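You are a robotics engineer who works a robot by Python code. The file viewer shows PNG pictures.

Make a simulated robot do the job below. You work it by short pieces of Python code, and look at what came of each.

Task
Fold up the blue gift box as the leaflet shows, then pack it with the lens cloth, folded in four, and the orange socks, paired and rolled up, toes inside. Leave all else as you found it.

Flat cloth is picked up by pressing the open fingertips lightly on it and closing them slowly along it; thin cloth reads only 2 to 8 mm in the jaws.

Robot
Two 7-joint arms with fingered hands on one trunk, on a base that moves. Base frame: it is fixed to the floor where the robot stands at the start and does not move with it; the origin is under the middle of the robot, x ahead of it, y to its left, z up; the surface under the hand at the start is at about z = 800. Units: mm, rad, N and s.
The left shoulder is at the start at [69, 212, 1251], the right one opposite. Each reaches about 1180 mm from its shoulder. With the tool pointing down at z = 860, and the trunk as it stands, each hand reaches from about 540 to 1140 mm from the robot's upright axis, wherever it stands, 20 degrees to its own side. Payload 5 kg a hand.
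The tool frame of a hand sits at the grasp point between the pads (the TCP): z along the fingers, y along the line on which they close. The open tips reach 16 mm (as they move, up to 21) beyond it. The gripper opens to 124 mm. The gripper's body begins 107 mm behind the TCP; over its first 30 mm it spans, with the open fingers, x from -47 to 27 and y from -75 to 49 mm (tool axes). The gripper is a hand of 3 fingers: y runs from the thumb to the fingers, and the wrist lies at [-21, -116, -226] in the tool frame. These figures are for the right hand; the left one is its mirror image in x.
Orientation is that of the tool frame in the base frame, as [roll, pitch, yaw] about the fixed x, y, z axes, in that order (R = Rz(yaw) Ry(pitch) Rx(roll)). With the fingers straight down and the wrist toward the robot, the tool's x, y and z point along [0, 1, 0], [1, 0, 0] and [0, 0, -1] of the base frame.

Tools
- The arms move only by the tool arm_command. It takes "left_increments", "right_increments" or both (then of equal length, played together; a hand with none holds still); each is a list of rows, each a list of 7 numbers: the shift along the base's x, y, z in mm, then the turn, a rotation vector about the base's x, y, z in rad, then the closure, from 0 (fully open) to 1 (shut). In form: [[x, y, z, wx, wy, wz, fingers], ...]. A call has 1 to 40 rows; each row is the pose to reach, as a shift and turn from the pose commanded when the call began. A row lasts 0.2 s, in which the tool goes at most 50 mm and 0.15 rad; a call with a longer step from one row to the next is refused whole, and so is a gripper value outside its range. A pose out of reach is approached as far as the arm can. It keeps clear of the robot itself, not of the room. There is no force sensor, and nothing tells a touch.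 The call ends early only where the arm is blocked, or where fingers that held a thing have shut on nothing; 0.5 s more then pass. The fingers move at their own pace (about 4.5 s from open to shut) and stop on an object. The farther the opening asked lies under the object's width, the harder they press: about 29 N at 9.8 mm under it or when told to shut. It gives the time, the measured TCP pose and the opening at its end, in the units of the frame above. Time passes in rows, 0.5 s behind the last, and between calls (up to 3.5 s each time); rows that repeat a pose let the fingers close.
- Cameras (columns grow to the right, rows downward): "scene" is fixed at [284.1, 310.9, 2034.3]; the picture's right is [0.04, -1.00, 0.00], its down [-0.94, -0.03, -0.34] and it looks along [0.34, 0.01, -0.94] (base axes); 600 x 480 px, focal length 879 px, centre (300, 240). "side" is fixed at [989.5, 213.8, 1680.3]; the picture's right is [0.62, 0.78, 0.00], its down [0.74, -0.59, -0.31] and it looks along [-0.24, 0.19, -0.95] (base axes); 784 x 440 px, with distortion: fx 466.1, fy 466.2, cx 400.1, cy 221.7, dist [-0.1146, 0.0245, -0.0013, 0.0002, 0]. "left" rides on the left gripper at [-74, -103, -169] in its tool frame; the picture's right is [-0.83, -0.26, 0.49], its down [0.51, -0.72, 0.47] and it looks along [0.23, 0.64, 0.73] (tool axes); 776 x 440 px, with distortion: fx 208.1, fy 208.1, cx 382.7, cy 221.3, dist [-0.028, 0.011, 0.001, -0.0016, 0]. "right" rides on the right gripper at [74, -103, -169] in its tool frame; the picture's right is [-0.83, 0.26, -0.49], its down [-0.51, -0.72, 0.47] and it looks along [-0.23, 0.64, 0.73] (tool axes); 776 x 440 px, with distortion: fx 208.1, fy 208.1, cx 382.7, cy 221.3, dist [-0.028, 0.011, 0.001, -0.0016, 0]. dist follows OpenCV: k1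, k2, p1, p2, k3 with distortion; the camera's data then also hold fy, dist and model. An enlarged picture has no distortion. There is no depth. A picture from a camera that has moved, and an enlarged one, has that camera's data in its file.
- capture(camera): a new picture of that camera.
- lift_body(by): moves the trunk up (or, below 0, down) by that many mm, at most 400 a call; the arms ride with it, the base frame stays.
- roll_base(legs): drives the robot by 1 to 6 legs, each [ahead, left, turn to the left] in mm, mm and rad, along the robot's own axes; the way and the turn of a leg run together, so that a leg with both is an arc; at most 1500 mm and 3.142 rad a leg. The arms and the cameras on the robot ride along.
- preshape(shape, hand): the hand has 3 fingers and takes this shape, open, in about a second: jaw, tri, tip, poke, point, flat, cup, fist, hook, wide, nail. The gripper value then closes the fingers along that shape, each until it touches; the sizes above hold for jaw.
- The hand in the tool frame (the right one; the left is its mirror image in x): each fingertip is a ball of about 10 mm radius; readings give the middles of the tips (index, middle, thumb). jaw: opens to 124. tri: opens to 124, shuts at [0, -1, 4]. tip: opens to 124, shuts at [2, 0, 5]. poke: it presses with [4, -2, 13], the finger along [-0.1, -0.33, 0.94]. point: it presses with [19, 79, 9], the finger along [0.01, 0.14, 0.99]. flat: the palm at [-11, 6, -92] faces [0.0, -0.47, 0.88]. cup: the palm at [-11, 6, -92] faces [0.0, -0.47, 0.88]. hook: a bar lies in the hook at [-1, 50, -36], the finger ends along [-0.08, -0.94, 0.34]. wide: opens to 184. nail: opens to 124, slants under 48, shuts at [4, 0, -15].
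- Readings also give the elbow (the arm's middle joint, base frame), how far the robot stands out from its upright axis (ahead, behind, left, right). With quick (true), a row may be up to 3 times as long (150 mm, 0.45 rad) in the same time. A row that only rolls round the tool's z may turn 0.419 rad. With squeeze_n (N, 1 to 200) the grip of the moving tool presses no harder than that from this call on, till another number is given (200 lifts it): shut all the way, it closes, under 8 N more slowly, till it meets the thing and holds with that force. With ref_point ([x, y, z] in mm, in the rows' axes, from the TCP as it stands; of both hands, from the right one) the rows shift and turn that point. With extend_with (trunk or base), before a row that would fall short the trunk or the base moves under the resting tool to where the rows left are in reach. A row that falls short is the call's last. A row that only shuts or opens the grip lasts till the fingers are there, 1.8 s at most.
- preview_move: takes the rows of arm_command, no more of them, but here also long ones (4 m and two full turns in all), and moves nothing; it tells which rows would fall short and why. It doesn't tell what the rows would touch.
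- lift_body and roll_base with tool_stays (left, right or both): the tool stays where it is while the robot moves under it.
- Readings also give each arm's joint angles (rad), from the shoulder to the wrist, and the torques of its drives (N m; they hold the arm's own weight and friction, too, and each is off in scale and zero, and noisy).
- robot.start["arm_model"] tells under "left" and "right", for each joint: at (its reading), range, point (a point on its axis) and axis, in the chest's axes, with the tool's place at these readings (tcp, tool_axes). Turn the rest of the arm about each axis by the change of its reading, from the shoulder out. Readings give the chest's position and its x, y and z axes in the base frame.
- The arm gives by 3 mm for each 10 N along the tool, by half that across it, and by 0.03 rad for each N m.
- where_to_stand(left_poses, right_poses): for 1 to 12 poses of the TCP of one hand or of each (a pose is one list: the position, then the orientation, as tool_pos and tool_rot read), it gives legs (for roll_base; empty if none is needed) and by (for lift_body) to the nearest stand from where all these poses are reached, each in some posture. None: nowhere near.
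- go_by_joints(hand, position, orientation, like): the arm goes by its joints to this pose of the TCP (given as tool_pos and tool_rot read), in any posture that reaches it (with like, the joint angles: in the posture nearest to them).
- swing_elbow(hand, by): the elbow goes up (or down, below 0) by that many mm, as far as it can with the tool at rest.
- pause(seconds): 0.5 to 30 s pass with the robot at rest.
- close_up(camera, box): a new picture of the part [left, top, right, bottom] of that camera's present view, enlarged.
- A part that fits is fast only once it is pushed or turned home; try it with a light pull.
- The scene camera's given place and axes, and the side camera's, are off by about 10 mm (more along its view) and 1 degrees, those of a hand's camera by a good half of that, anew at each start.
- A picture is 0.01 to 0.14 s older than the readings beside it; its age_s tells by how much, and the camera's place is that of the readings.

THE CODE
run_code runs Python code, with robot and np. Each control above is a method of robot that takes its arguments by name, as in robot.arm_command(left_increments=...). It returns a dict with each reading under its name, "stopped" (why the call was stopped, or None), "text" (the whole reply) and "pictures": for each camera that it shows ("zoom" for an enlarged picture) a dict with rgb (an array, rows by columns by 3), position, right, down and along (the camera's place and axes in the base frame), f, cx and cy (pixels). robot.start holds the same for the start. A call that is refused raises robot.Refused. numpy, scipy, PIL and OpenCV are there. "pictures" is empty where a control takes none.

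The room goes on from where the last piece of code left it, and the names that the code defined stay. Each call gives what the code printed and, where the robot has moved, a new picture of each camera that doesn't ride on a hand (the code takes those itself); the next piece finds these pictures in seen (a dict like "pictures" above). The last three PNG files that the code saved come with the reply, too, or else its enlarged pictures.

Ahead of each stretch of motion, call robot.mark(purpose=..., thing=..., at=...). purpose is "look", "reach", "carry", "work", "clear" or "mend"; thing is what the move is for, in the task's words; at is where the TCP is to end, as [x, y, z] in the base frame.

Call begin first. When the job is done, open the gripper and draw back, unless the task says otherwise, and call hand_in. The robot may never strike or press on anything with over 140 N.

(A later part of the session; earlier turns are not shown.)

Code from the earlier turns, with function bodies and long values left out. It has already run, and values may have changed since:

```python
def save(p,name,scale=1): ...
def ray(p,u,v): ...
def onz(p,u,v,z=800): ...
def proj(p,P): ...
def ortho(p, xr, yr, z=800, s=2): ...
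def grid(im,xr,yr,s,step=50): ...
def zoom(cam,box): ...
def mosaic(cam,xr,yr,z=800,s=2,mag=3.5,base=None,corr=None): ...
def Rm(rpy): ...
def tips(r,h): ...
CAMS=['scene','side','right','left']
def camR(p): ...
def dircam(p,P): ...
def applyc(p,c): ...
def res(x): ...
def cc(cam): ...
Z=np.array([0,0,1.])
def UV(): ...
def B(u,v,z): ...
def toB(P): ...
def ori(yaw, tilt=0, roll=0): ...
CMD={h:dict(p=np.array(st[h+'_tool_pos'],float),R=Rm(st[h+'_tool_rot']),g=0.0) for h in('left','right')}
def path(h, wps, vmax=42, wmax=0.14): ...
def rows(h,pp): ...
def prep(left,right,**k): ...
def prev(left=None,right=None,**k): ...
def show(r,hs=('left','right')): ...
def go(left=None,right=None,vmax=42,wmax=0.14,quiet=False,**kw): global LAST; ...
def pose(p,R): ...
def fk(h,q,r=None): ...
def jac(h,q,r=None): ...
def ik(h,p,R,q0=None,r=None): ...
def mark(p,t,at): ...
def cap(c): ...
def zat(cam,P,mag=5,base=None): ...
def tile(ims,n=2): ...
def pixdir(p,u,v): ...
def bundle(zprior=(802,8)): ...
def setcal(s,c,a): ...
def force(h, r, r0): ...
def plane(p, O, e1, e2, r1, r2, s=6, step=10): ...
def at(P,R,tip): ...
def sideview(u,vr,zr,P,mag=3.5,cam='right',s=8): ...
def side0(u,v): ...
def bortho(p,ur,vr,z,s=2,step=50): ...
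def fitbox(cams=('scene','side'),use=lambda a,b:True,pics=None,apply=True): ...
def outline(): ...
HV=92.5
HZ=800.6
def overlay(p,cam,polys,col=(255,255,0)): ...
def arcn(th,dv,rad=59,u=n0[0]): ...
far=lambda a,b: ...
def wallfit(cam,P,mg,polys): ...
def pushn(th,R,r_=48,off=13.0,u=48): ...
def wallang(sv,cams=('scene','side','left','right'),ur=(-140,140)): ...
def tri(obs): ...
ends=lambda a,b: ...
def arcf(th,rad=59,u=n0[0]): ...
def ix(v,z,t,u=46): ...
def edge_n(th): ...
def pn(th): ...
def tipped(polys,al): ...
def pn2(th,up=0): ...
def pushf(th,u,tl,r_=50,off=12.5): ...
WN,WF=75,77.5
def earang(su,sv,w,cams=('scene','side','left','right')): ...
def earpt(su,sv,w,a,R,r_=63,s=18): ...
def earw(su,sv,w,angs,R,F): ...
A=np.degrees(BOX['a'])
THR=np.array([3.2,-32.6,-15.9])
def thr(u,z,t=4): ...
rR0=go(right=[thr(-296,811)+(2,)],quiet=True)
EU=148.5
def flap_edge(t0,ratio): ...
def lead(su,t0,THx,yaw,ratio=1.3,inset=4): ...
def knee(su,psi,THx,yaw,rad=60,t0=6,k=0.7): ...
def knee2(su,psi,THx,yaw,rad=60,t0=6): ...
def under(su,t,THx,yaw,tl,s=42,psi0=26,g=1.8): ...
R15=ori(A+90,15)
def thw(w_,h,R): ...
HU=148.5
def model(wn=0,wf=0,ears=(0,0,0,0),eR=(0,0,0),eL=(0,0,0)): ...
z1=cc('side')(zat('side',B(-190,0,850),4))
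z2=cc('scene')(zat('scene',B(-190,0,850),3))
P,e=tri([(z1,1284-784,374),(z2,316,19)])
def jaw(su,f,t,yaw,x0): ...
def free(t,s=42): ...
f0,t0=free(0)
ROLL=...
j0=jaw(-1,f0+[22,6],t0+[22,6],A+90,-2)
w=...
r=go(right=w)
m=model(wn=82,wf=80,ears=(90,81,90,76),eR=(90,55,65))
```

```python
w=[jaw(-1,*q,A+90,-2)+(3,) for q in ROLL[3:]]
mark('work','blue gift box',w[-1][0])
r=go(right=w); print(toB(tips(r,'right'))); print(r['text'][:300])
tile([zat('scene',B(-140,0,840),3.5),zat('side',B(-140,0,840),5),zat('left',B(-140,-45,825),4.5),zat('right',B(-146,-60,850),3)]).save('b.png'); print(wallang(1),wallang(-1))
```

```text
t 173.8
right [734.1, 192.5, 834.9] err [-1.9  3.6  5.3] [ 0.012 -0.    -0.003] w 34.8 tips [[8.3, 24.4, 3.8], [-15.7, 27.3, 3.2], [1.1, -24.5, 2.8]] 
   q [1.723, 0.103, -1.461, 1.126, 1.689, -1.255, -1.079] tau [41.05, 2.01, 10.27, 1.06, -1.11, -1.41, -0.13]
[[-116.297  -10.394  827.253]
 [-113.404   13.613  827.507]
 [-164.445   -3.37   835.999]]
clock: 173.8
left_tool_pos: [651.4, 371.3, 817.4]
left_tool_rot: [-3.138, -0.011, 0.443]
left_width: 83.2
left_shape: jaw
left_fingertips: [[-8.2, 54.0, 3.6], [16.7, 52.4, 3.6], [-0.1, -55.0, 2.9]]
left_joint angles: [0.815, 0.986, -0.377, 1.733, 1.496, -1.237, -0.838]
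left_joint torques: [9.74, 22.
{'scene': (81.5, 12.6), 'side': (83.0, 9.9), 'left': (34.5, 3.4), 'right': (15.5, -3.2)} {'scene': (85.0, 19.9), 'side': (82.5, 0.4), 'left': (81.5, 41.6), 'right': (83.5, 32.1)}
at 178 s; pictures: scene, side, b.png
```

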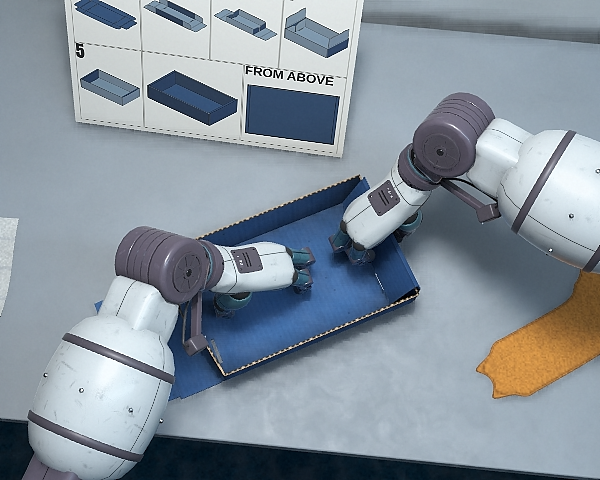

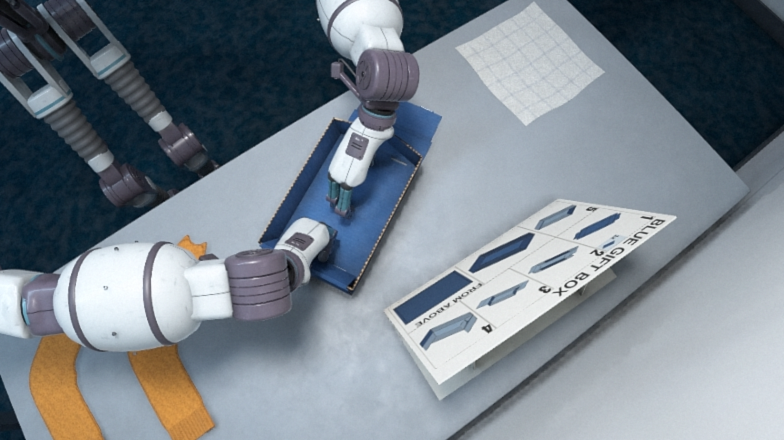

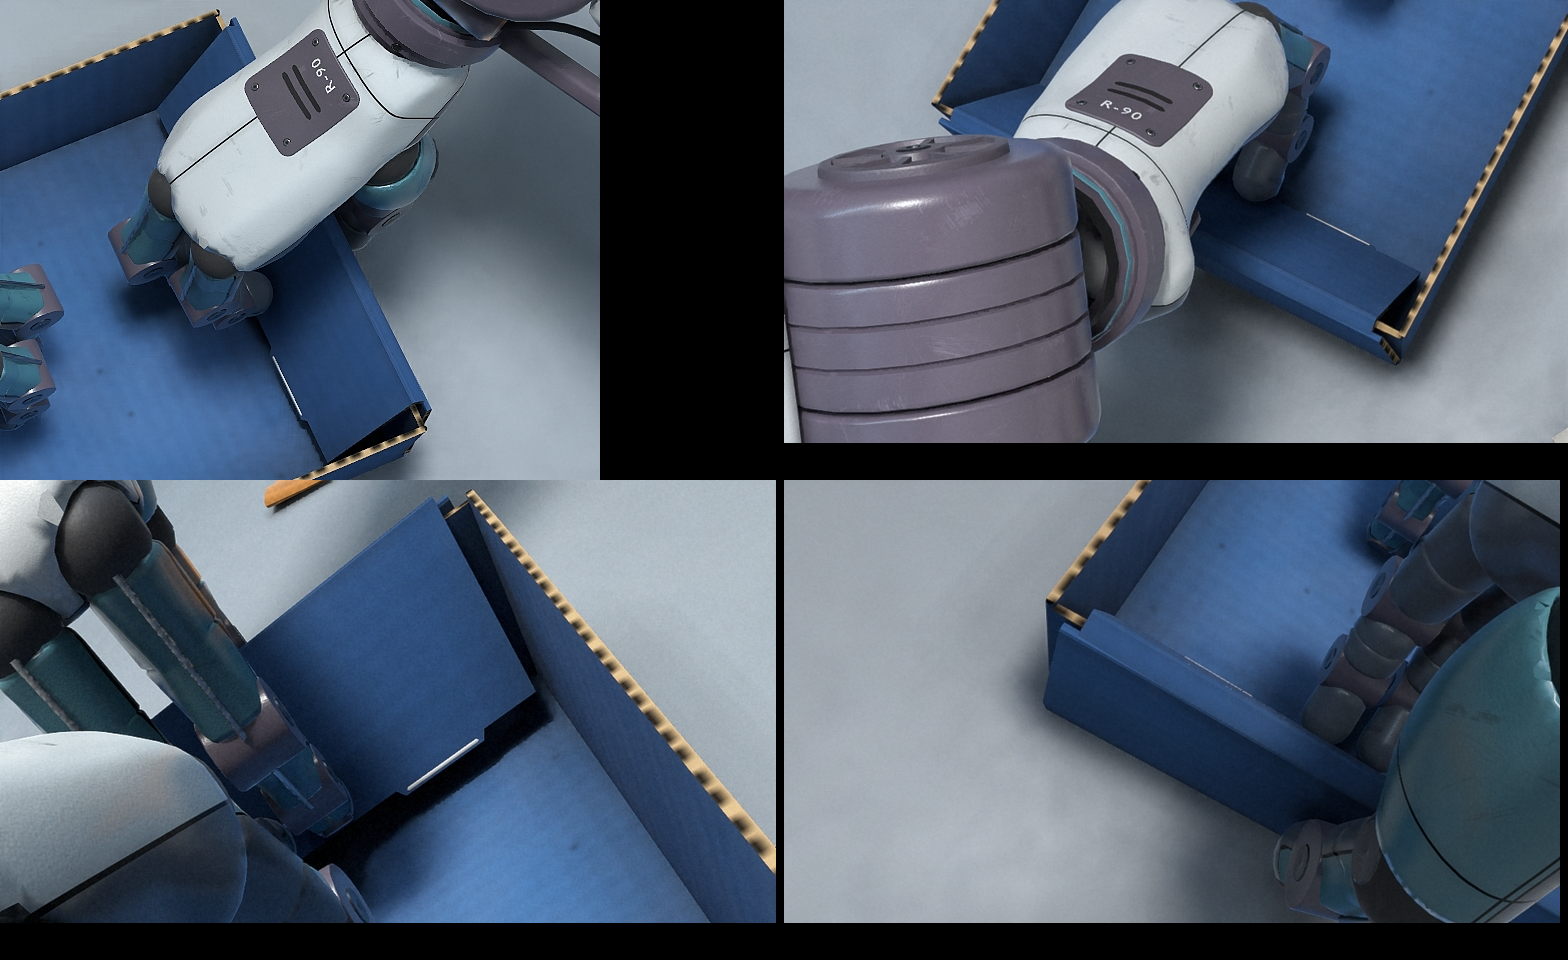

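```python
r=robot.pause(seconds=0.5); LAST=r; show(r); print(toB(tips(r,'right')),force('right',r,rR0))
Q={c:zat(c,B(-142,s*88,850),mg) for c,s,mg in(('scene',-1,9),('side',1,9),('left',-1,7),('right',-1,6))}
tile([Q[c] for c in CAMS]).save('b.png')
U,V=UV()
ims=[plane(cc(c)(zat(c,B(-135,-89,835),mg)),B(0,-89,0),-U,Z,(105,170),(795,885),8) for c,mg in(('left',4),('scene',6))]
tile(ims).save('a.png')
```

```text
left [651.4, 371.2, 817.4] err [ 3.  -1.  12.4] [-0.016 -0.02   0.001] w 83.2 tips [[-8.2, 54.0, 3.6], [16.7, 52.4, 3.6], [-0.1, -55.0, 2.9]] 
   q [0.815, 0.986, -0.377, 1.733, 1.496, -1.237, -0.838] tau [8.66, 22.39, 1.05, 0.9, -2.92, -1.82, -0.24]
right [734.3, 192.1, 834.8] err [-1.7  3.2  5.2] [ 0.012 -0.    -0.003] w 34.8 tips [[8.9, 25.4, 3.9], [-15.7, 27.3, 3.2], [1.1, -24.5, 2.8]] 
   q [1.723, 0.103, -1.461, 1.126, 1.689, -1.255, -1.079] tau [41.48, 2.49, 10.17, 1.48, -1.13, -1.29, -0.21]
[[-115.771  -10.981  826.893]
 [-113.852   13.622  827.407]
 [-164.892   -3.361  835.899]] [-3.724  7.062 10.971]
at 182 s; pictures: scene, side, b.png, a.png
```

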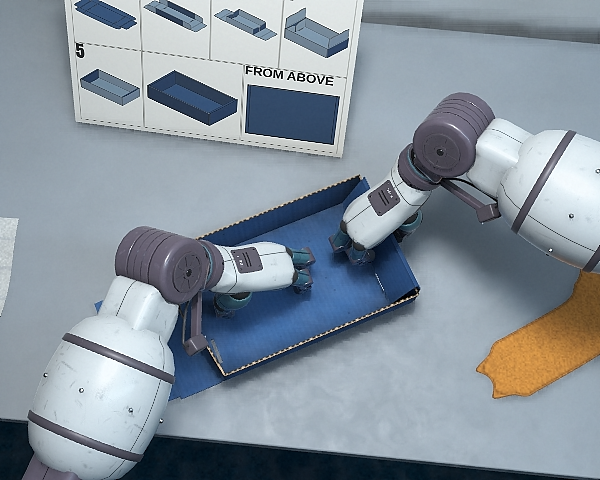

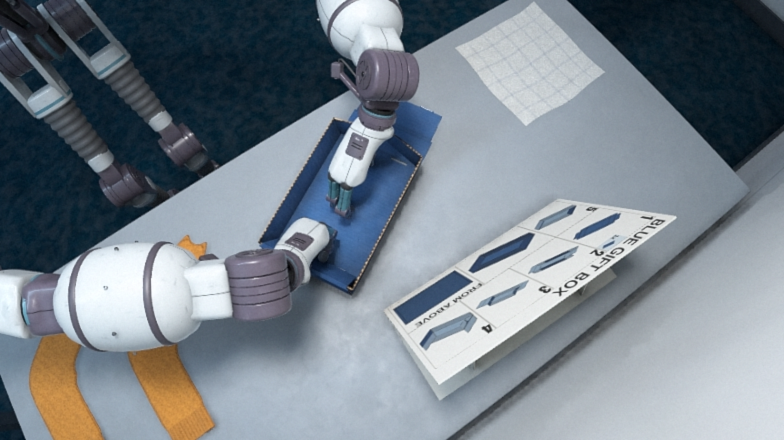

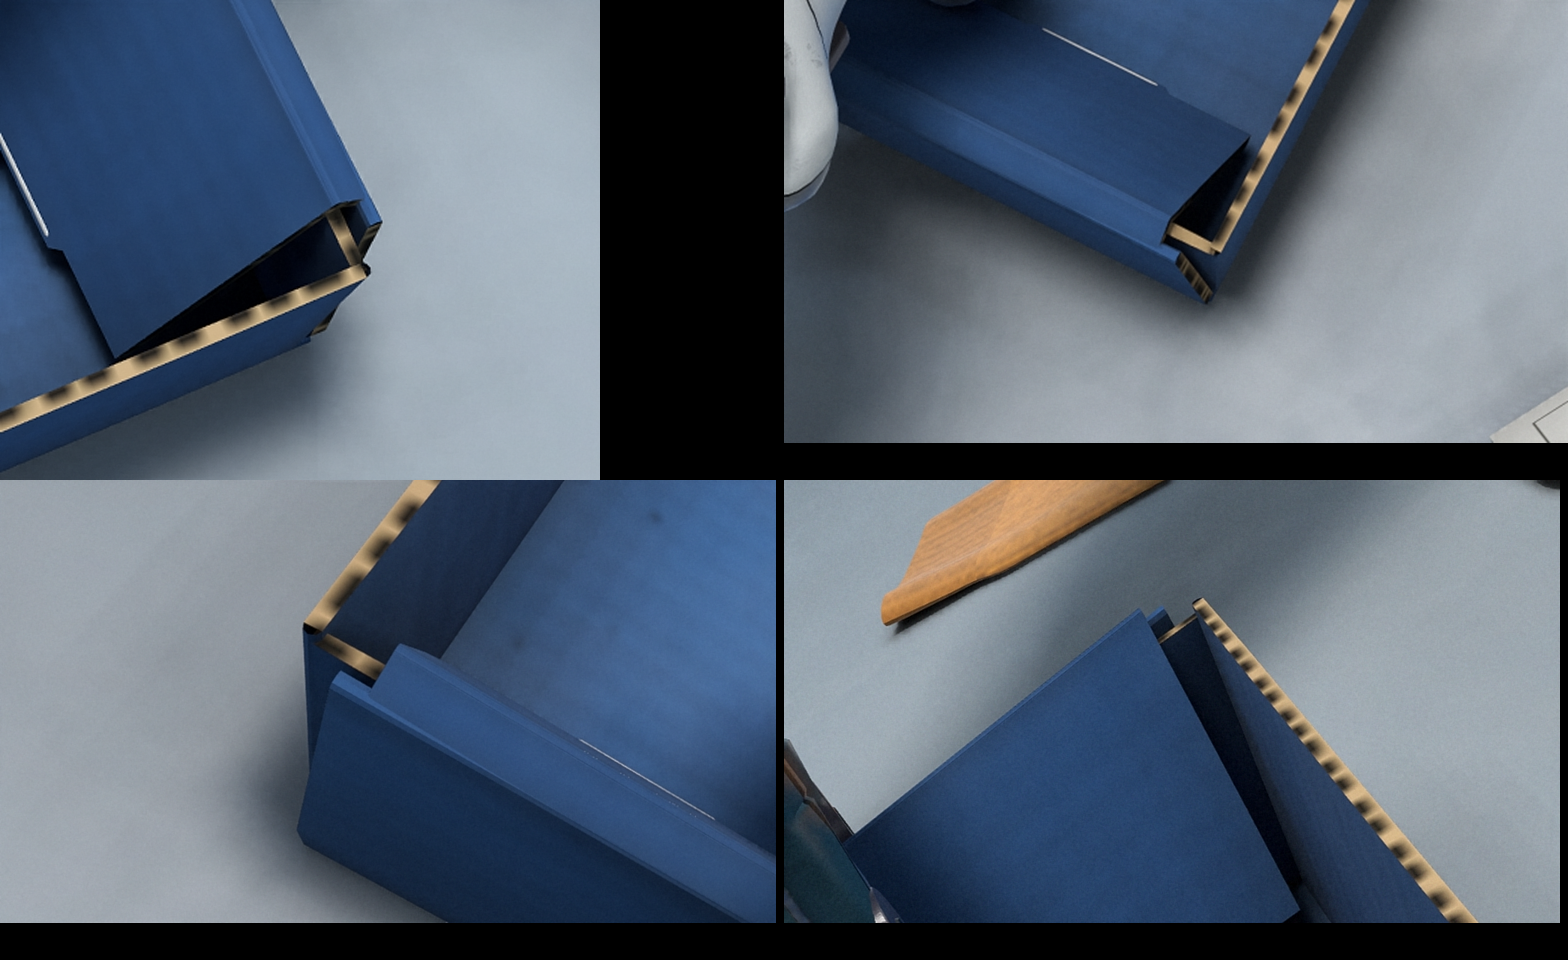

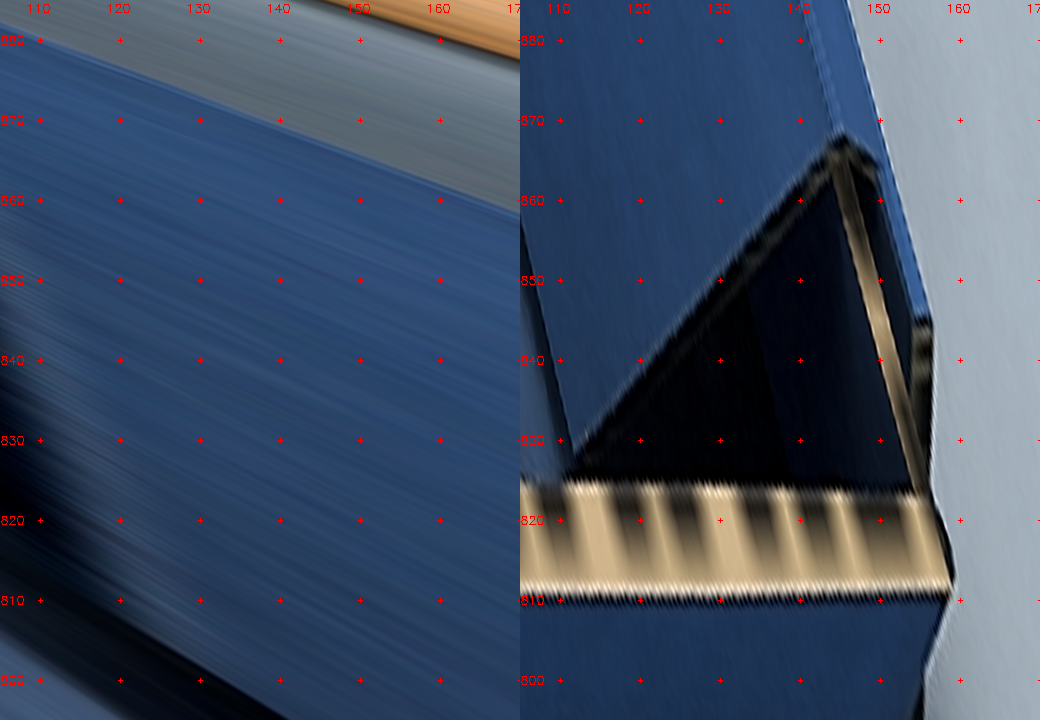

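```python
p=CMD['right']['p']+5*U+1.5*Z
mark('work','blue gift box',p)
r=go(right=[(p,ori(A+90,-6),1.0,3),(None,None,None,6)],squeeze_n=40); print(toB(tips(r,'right')),force('right',r,rR0))
def endview(su):
    h,o=('right','left') if su<0 else ('left','right')
    return tile([zat('scene',B(su*140,-60,845),6),zat('side',B(su*140,60,845),7),zat(o,B(su*140,-50,830),4.5),zat(h,B(su*146,-70,850),4)])
endview(-1).save('b.png'); print(wallang(1),wallang(-1))
```

```text
t 184.2
right [733.7, 194.0, 833.4] err [-0.2  0.6  2.3] [ 0.001 -0.002 -0.004] w 34.2 tips [[8.9, 25.4, 3.9], [-14.4, 25.8, 3.5], [1.1, -24.5, 2.8]] 
   q [1.702, 0.11, -1.431, 1.115, 1.717, -1.251, -1.112] tau [44.69, -3.31, 14.15, 5.04, 0.46, -0.05, 0.02]
[[-113.4    -10.709  826.852]
 [-113.047   12.592  827.254]
 [-162.941   -3.107  833.171]] [-1.905  0.596  4.851]
{'scene': (81.5, 12.3), 'side': (83.0, 9.5), 'left': (34.5, 3.1), 'right': (17.5, -2.5)} {'scene': (85.0, 20.1), 'side': (82.5, 0.4), 'left': (81.5, 43.1), 'right': (83.5, 29.8)}
at 184 s; pictures: scene, side, b.png
```

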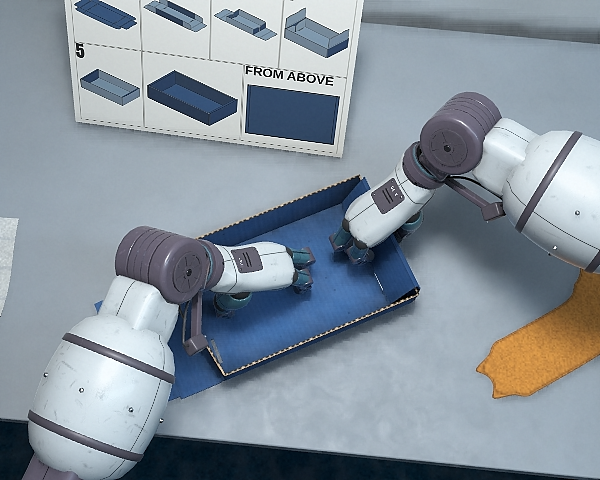

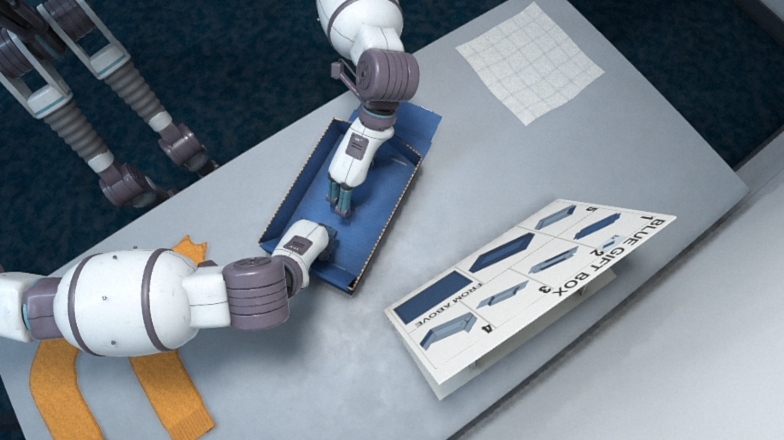

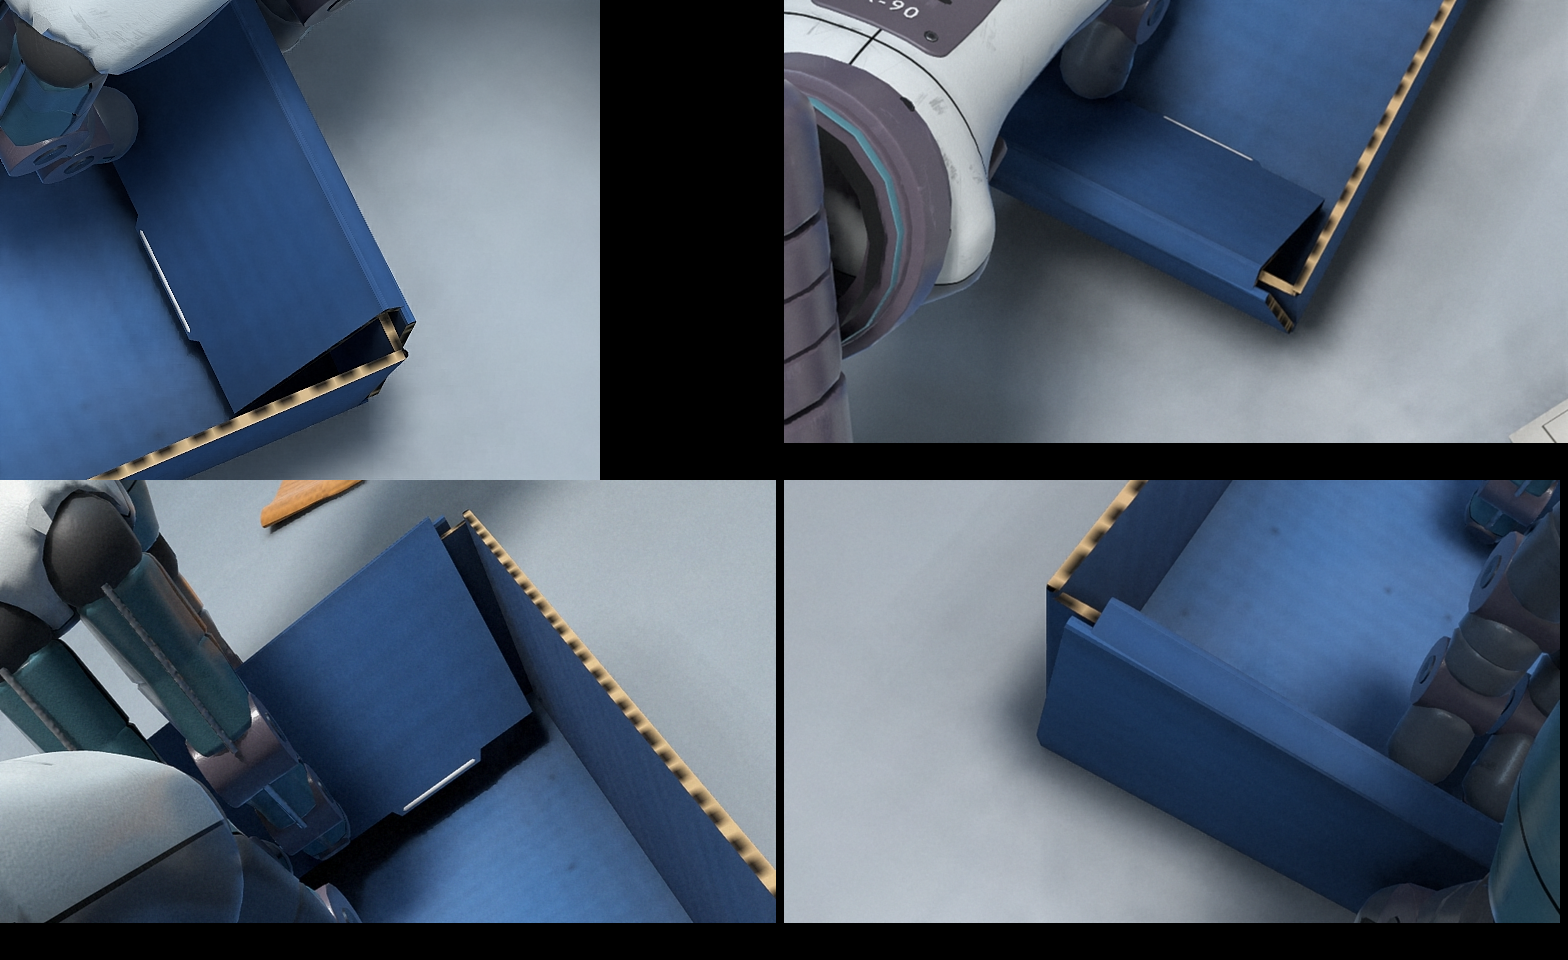

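```python
zs=cc('scene')(zat('scene',B(-140,-60,845),6)); zr=cc('right')(zat('right',B(-146,-70,850),4)); zl=cc('left')(zat('left',B(-140,-50,830),4.5)); zd=cc('side')(zat('side',B(-140,60,845),7))
for nm,ob in dict(apex=[(zs,386,309),(zr,326,118),(zl,430,38)],c1=[(zs,414,322),(zr,286,138),(zl,447,38)],wall=[(zs,406,355),(zr,264,106),(zl,466,30)],bottom=[(zs,233,414),(zl,531,232)]).items():
    P,e=tri(ob); print(nm,toB(P),e)
FLm=np.array([15.3,41.5,4.5]); RP=ori(A-90,25,0)
for ro in (18,-18):
    R=ori(A-90,25,ro); print(ro,toB(at(B(-146,60,878),R,FLm)+R@np.array([21,-116,-226])),toB(at(B(-146,60,878),R,FLm)+R@np.array([-8,41.5,4.5])))
```

```text
apex [-143.888  -90.163  867.957] [1.7, 1.2, 2.2]
c1 [-149.301  -94.595  863.103] [2.1, 1.5, 2.5]
wall [-144.91  -100.814  862.649] [1.5, 0.9, 1.9]
bottom [-113.665  -86.923  812.372] [1.5, 1.5]
18 [  90.125   -5.839 1011.713] [-149.046   37.841  871.474]
-18 [  88.655  136.619 1008.521] [-142.96    37.84   884.526]
at 184 s; pictures: 844_zoom.png, 846_zoom.png, 848_zoom.png
```

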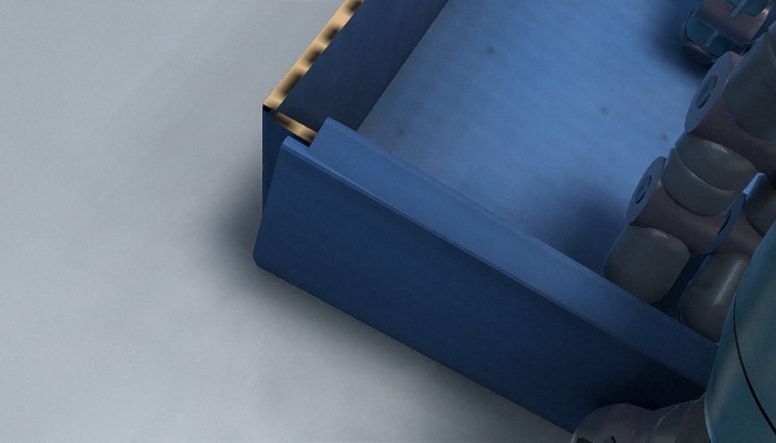

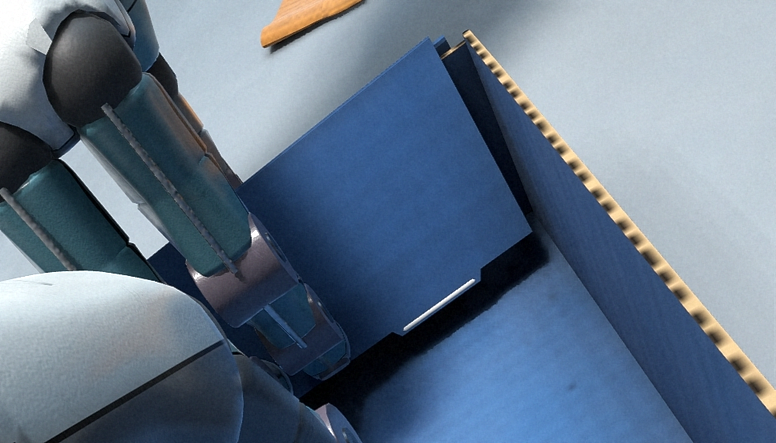

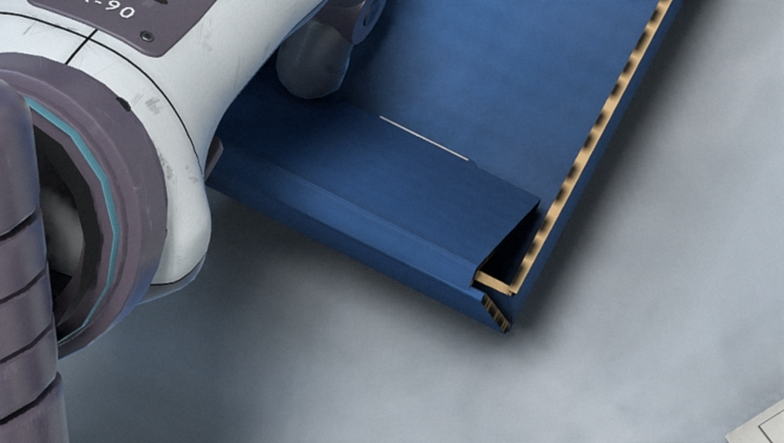

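```python
RP=ori(A-90,25,-10)
def topL(z,u=-145.5): return (at(B(u,70,z),RP,FLm),RP,0.5)
w=[(B(60,-3,828),None,None,2),(B(45,20,880),ori(A-90,5,-3),0.4),(at(B(-100,70,900),RP,FLm),RP,0.5,5),topL(893)+(2,)]
prev(left=w+[topL(860)])
mark('reach','blue gift box',topL(879)[0])
rL0=go(left=w); print(toB(tips(rL0,'left')))
endview(-1).save('b.png')
```

```text
12 rows: every row is in reach
left fingertips at the last pose, as now bent (base frame): [[785.0, 200.0, 869.0], [807.0, 210.0, 865.0], [750.0, 292.0, 823.0]]
t 187.6
left [771.7, 248.6, 881.4] err [ 0.3 -0.3 -0.5] [-0.    -0.     0.002] w 62.1 tips [[-7.6, 41.6, 4.5], [15.8, 41.0, 5.2], [0.3, -42.3, 3.0]] 
   q [1.04, 0.67, -0.342, 1.41, 1.744, -1.299, -0.958] tau [33.88, 17.22, 10.58, 10.7, 0.73, 0.82, 0.08]
[[-144.295   47.648  896.175]
 [-145.713   70.574  891.614]
 [ -68.207   55.529  860.785]]
at 188 s; pictures: scene, side, b.png
```

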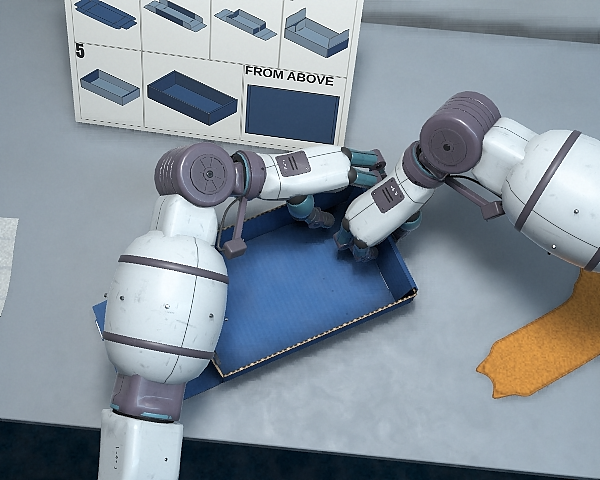

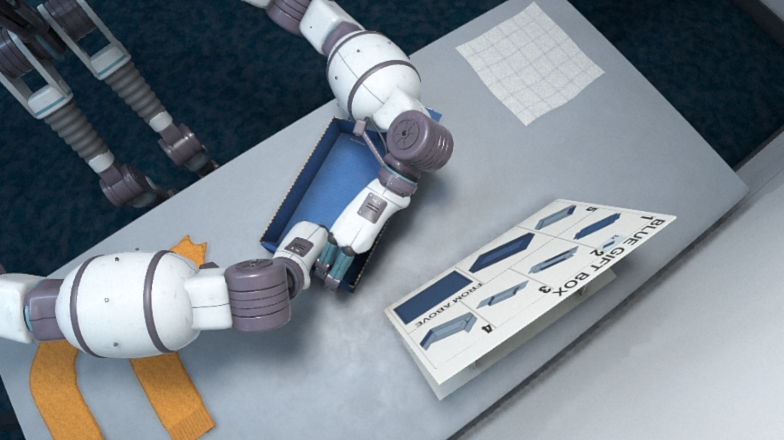

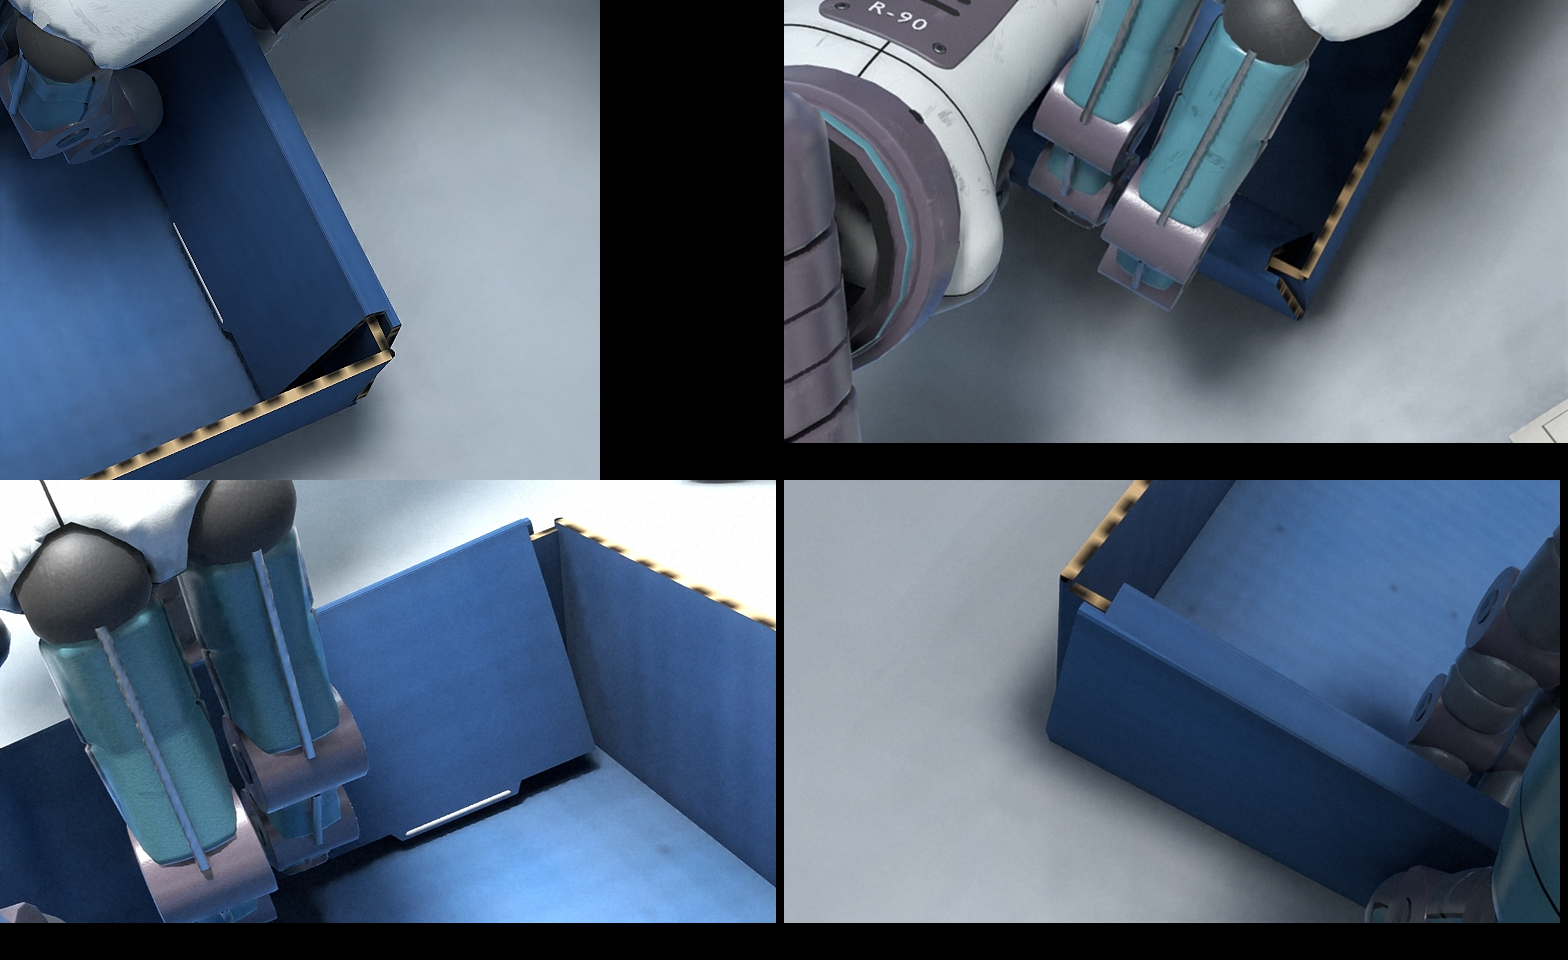

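```python
show(LAST,['right']); print(toB(tips(LAST,'right')))
zs=cc('scene')(zat('scene',B(-140,-60,845),6)); zr=cc('right')(zat('right',B(-146,-70,850),4)); zl=cc('left')(zat('left',B(-140,-50,830),4.5))
for nm,ob in dict(apex=[(zs,375,313),(zr,339,104),(zl,526,40)],c1=[(zs,400,324),(zr,297,128)],wall=[(zs,392,353),(zr,279,98),(zl,558,41)],bottom=[(zs,261,399),(zl,595,271)]).items():
    P,e=tri(ob); print(nm,toB(P),e)
fitbox(use=lambda a,b:a[0]>0 and min(abs(a[1]),abs(b[1]))<92,apply=False)
```

```text
right [735.6, 193.3, 830.7] err [ 1.7 -0.1 -0.4] [-0.001  0.002 -0.002] w 18.6 tips [[7.5, 17.3, 4.5], [-14.9, 17.8, 4.6], [0.5, -17.1, 2.0]] 
   q [1.7, 0.112, -1.431, 1.114, 1.719, -1.251, -1.114] tau [44.73, -6.19, 14.61, 5.33, 1.29, 0.22, 0.02]
[[-122.985   -7.982  824.433]
 [-122.537   14.418  824.237]
 [-156.948   -1.029  830.497]]
apex [-139.171  -90.95   867.688] [3.8, 2.3, 5.1]
c1 [-146.992  -92.649  865.763] [0.4, 0.4]
wall [-140.746 -100.2    862.086] [3.3, 1.5, 4.4]
bottom [-119.438  -87.124  809.001] [4.3, 4.3]
10 pts; du,dv [ 11.88  -25.555] da deg -5.1102619896194 grow -5.750481077160737e-10 mad 0.469380800387281
at 188 s; pictures: 861_zoom.png, 863_zoom.png, 865_zoom.png
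```

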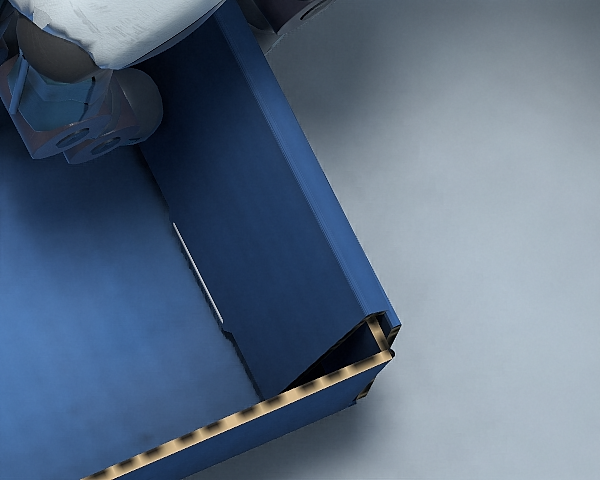

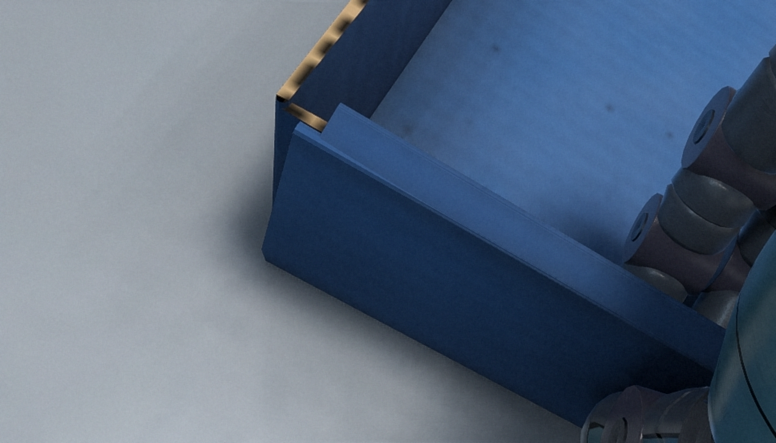

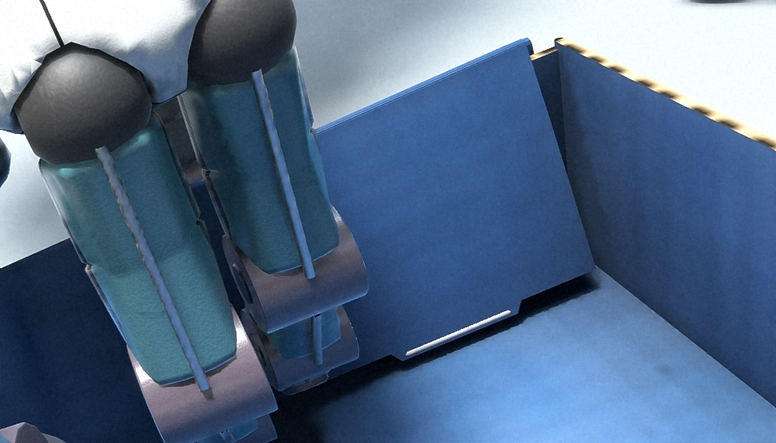

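```python
mark('work','blue gift box',topL(864,-142.5)[0])
r=go(left=[topL(882,-142.5),topL(864,-142.5)+(5,),(None,None,None,5)],right=[(None,None,1.0)]); print(toB(tips(r,'left')),force('left',r,rL0)); print(toB(tips(r,'right')))
print([l for l in r['text'].split('\n') if not l.startswith(('left_','right_'))])
endview(-1).save('b.png')
```

```text
t 190.2
left [771.5, 250.1, 857.3] err [ 1.4 -1.5  4.4] [-0.01  -0.008  0.001] w 62.9 tips [[-7.6, 41.6, 4.5], [15.9, 40.8, 4.8], [0.3, -42.3, 3.0]] 
   q [1.021, 0.665, -0.351, 1.379, 1.761, -1.278, -1.014] tau [26.91, 19.65, 7.53, 6.96, -1.62, -0.72, -0.04]
right [735.3, 193.9, 830.0] err [ 1.4  0.5 -1.1] [ 0.001  0.003 -0.004] w 18.3 tips [[9.2, 16.6, 4.2], [-16.0, 17.6, 4.0], [0.7, -15.1, 1.9]] 
   q [1.7, 0.11, -1.431, 1.114, 1.717, -1.251, -1.114] tau [47.07, -3.77, 15.31, 5.4, 1.02, -0.22, 0.02]
[[-142.663   48.02   872.521]
 [-143.818   71.126  868.303]
 [ -67.019   56.099  836.237]] [ 3.598 -4.502  9.068]
[[-122.946   -9.664  824.14 ]
 [-122.025   15.54   824.187]
 [-154.276   -1.27   829.658]]
['clock: 190.2', "left joints allow a turn about the tool's z of: [2.094, -3.665]", "right joints allow a turn about the tool's z of: [3.84, -1.396]", 'trunk travel left (down, up): [-445.0, 119.0]', 'robot x, y, heading: [-0.1, -1.5, 0.002]', 'stands out: [860.0, 260.0, 590.0, 310.0]', 'chest position: [50.6, -0.5, 1259.9]', 'chest axes: [[0.8976, 0.0001, -0.4407], [0.0001, 1.0, 0.0004], [0.4407, -0.0004, 0.8976]]']
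at 190 s; pictures: scene, side, b.png
```

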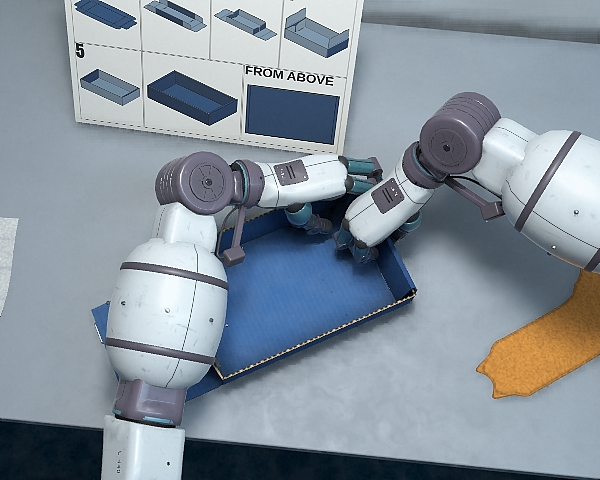

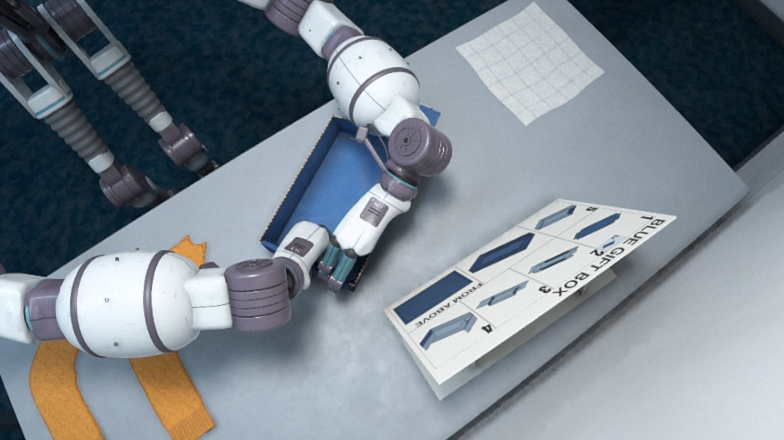

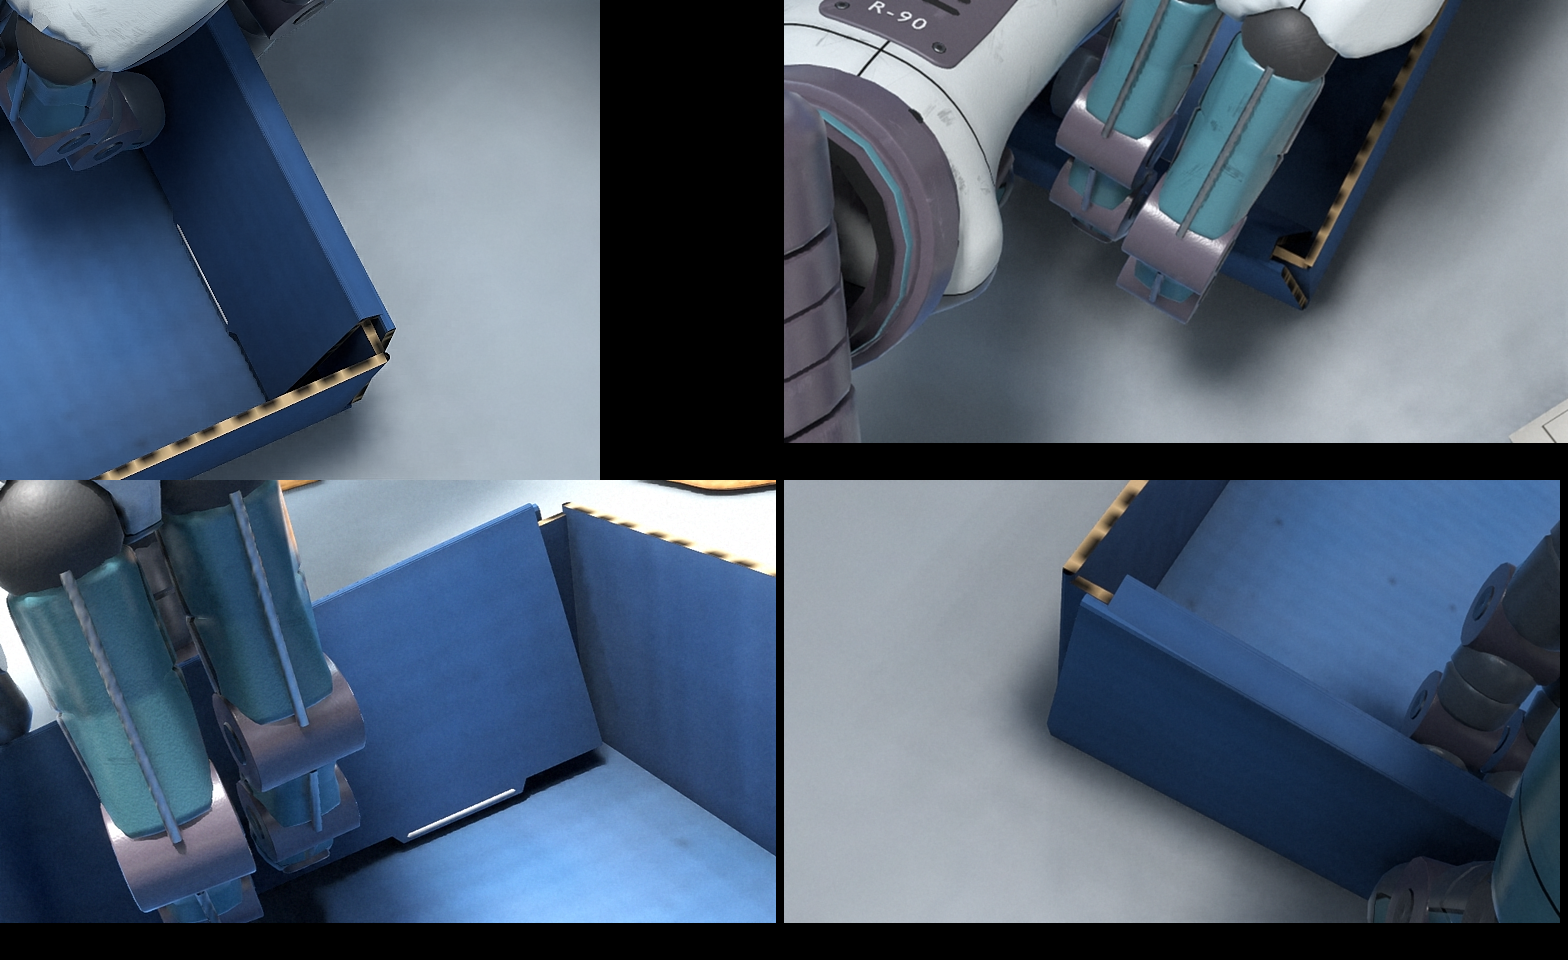

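```python
tile([zat('left',B(-122,-50,803),12),zat('left',B(-122,50,803),10),zat('left',B(-140,-88,862),12),zat('left',B(-143,60,868),6)]).save('b.png')
tile([zat('scene',B(-124,-50,803),12),zat('scene',B(-140,-92,862),14),zat('side',B(-140,92,862),14),zat('right',B(-142,-90,862),10)]).save('a.png')
print(toB(cap('left')['position']))
```

```text
[ 66.497  11.638 973.6  ]
at 190 s; pictures: b.png, a.png
```

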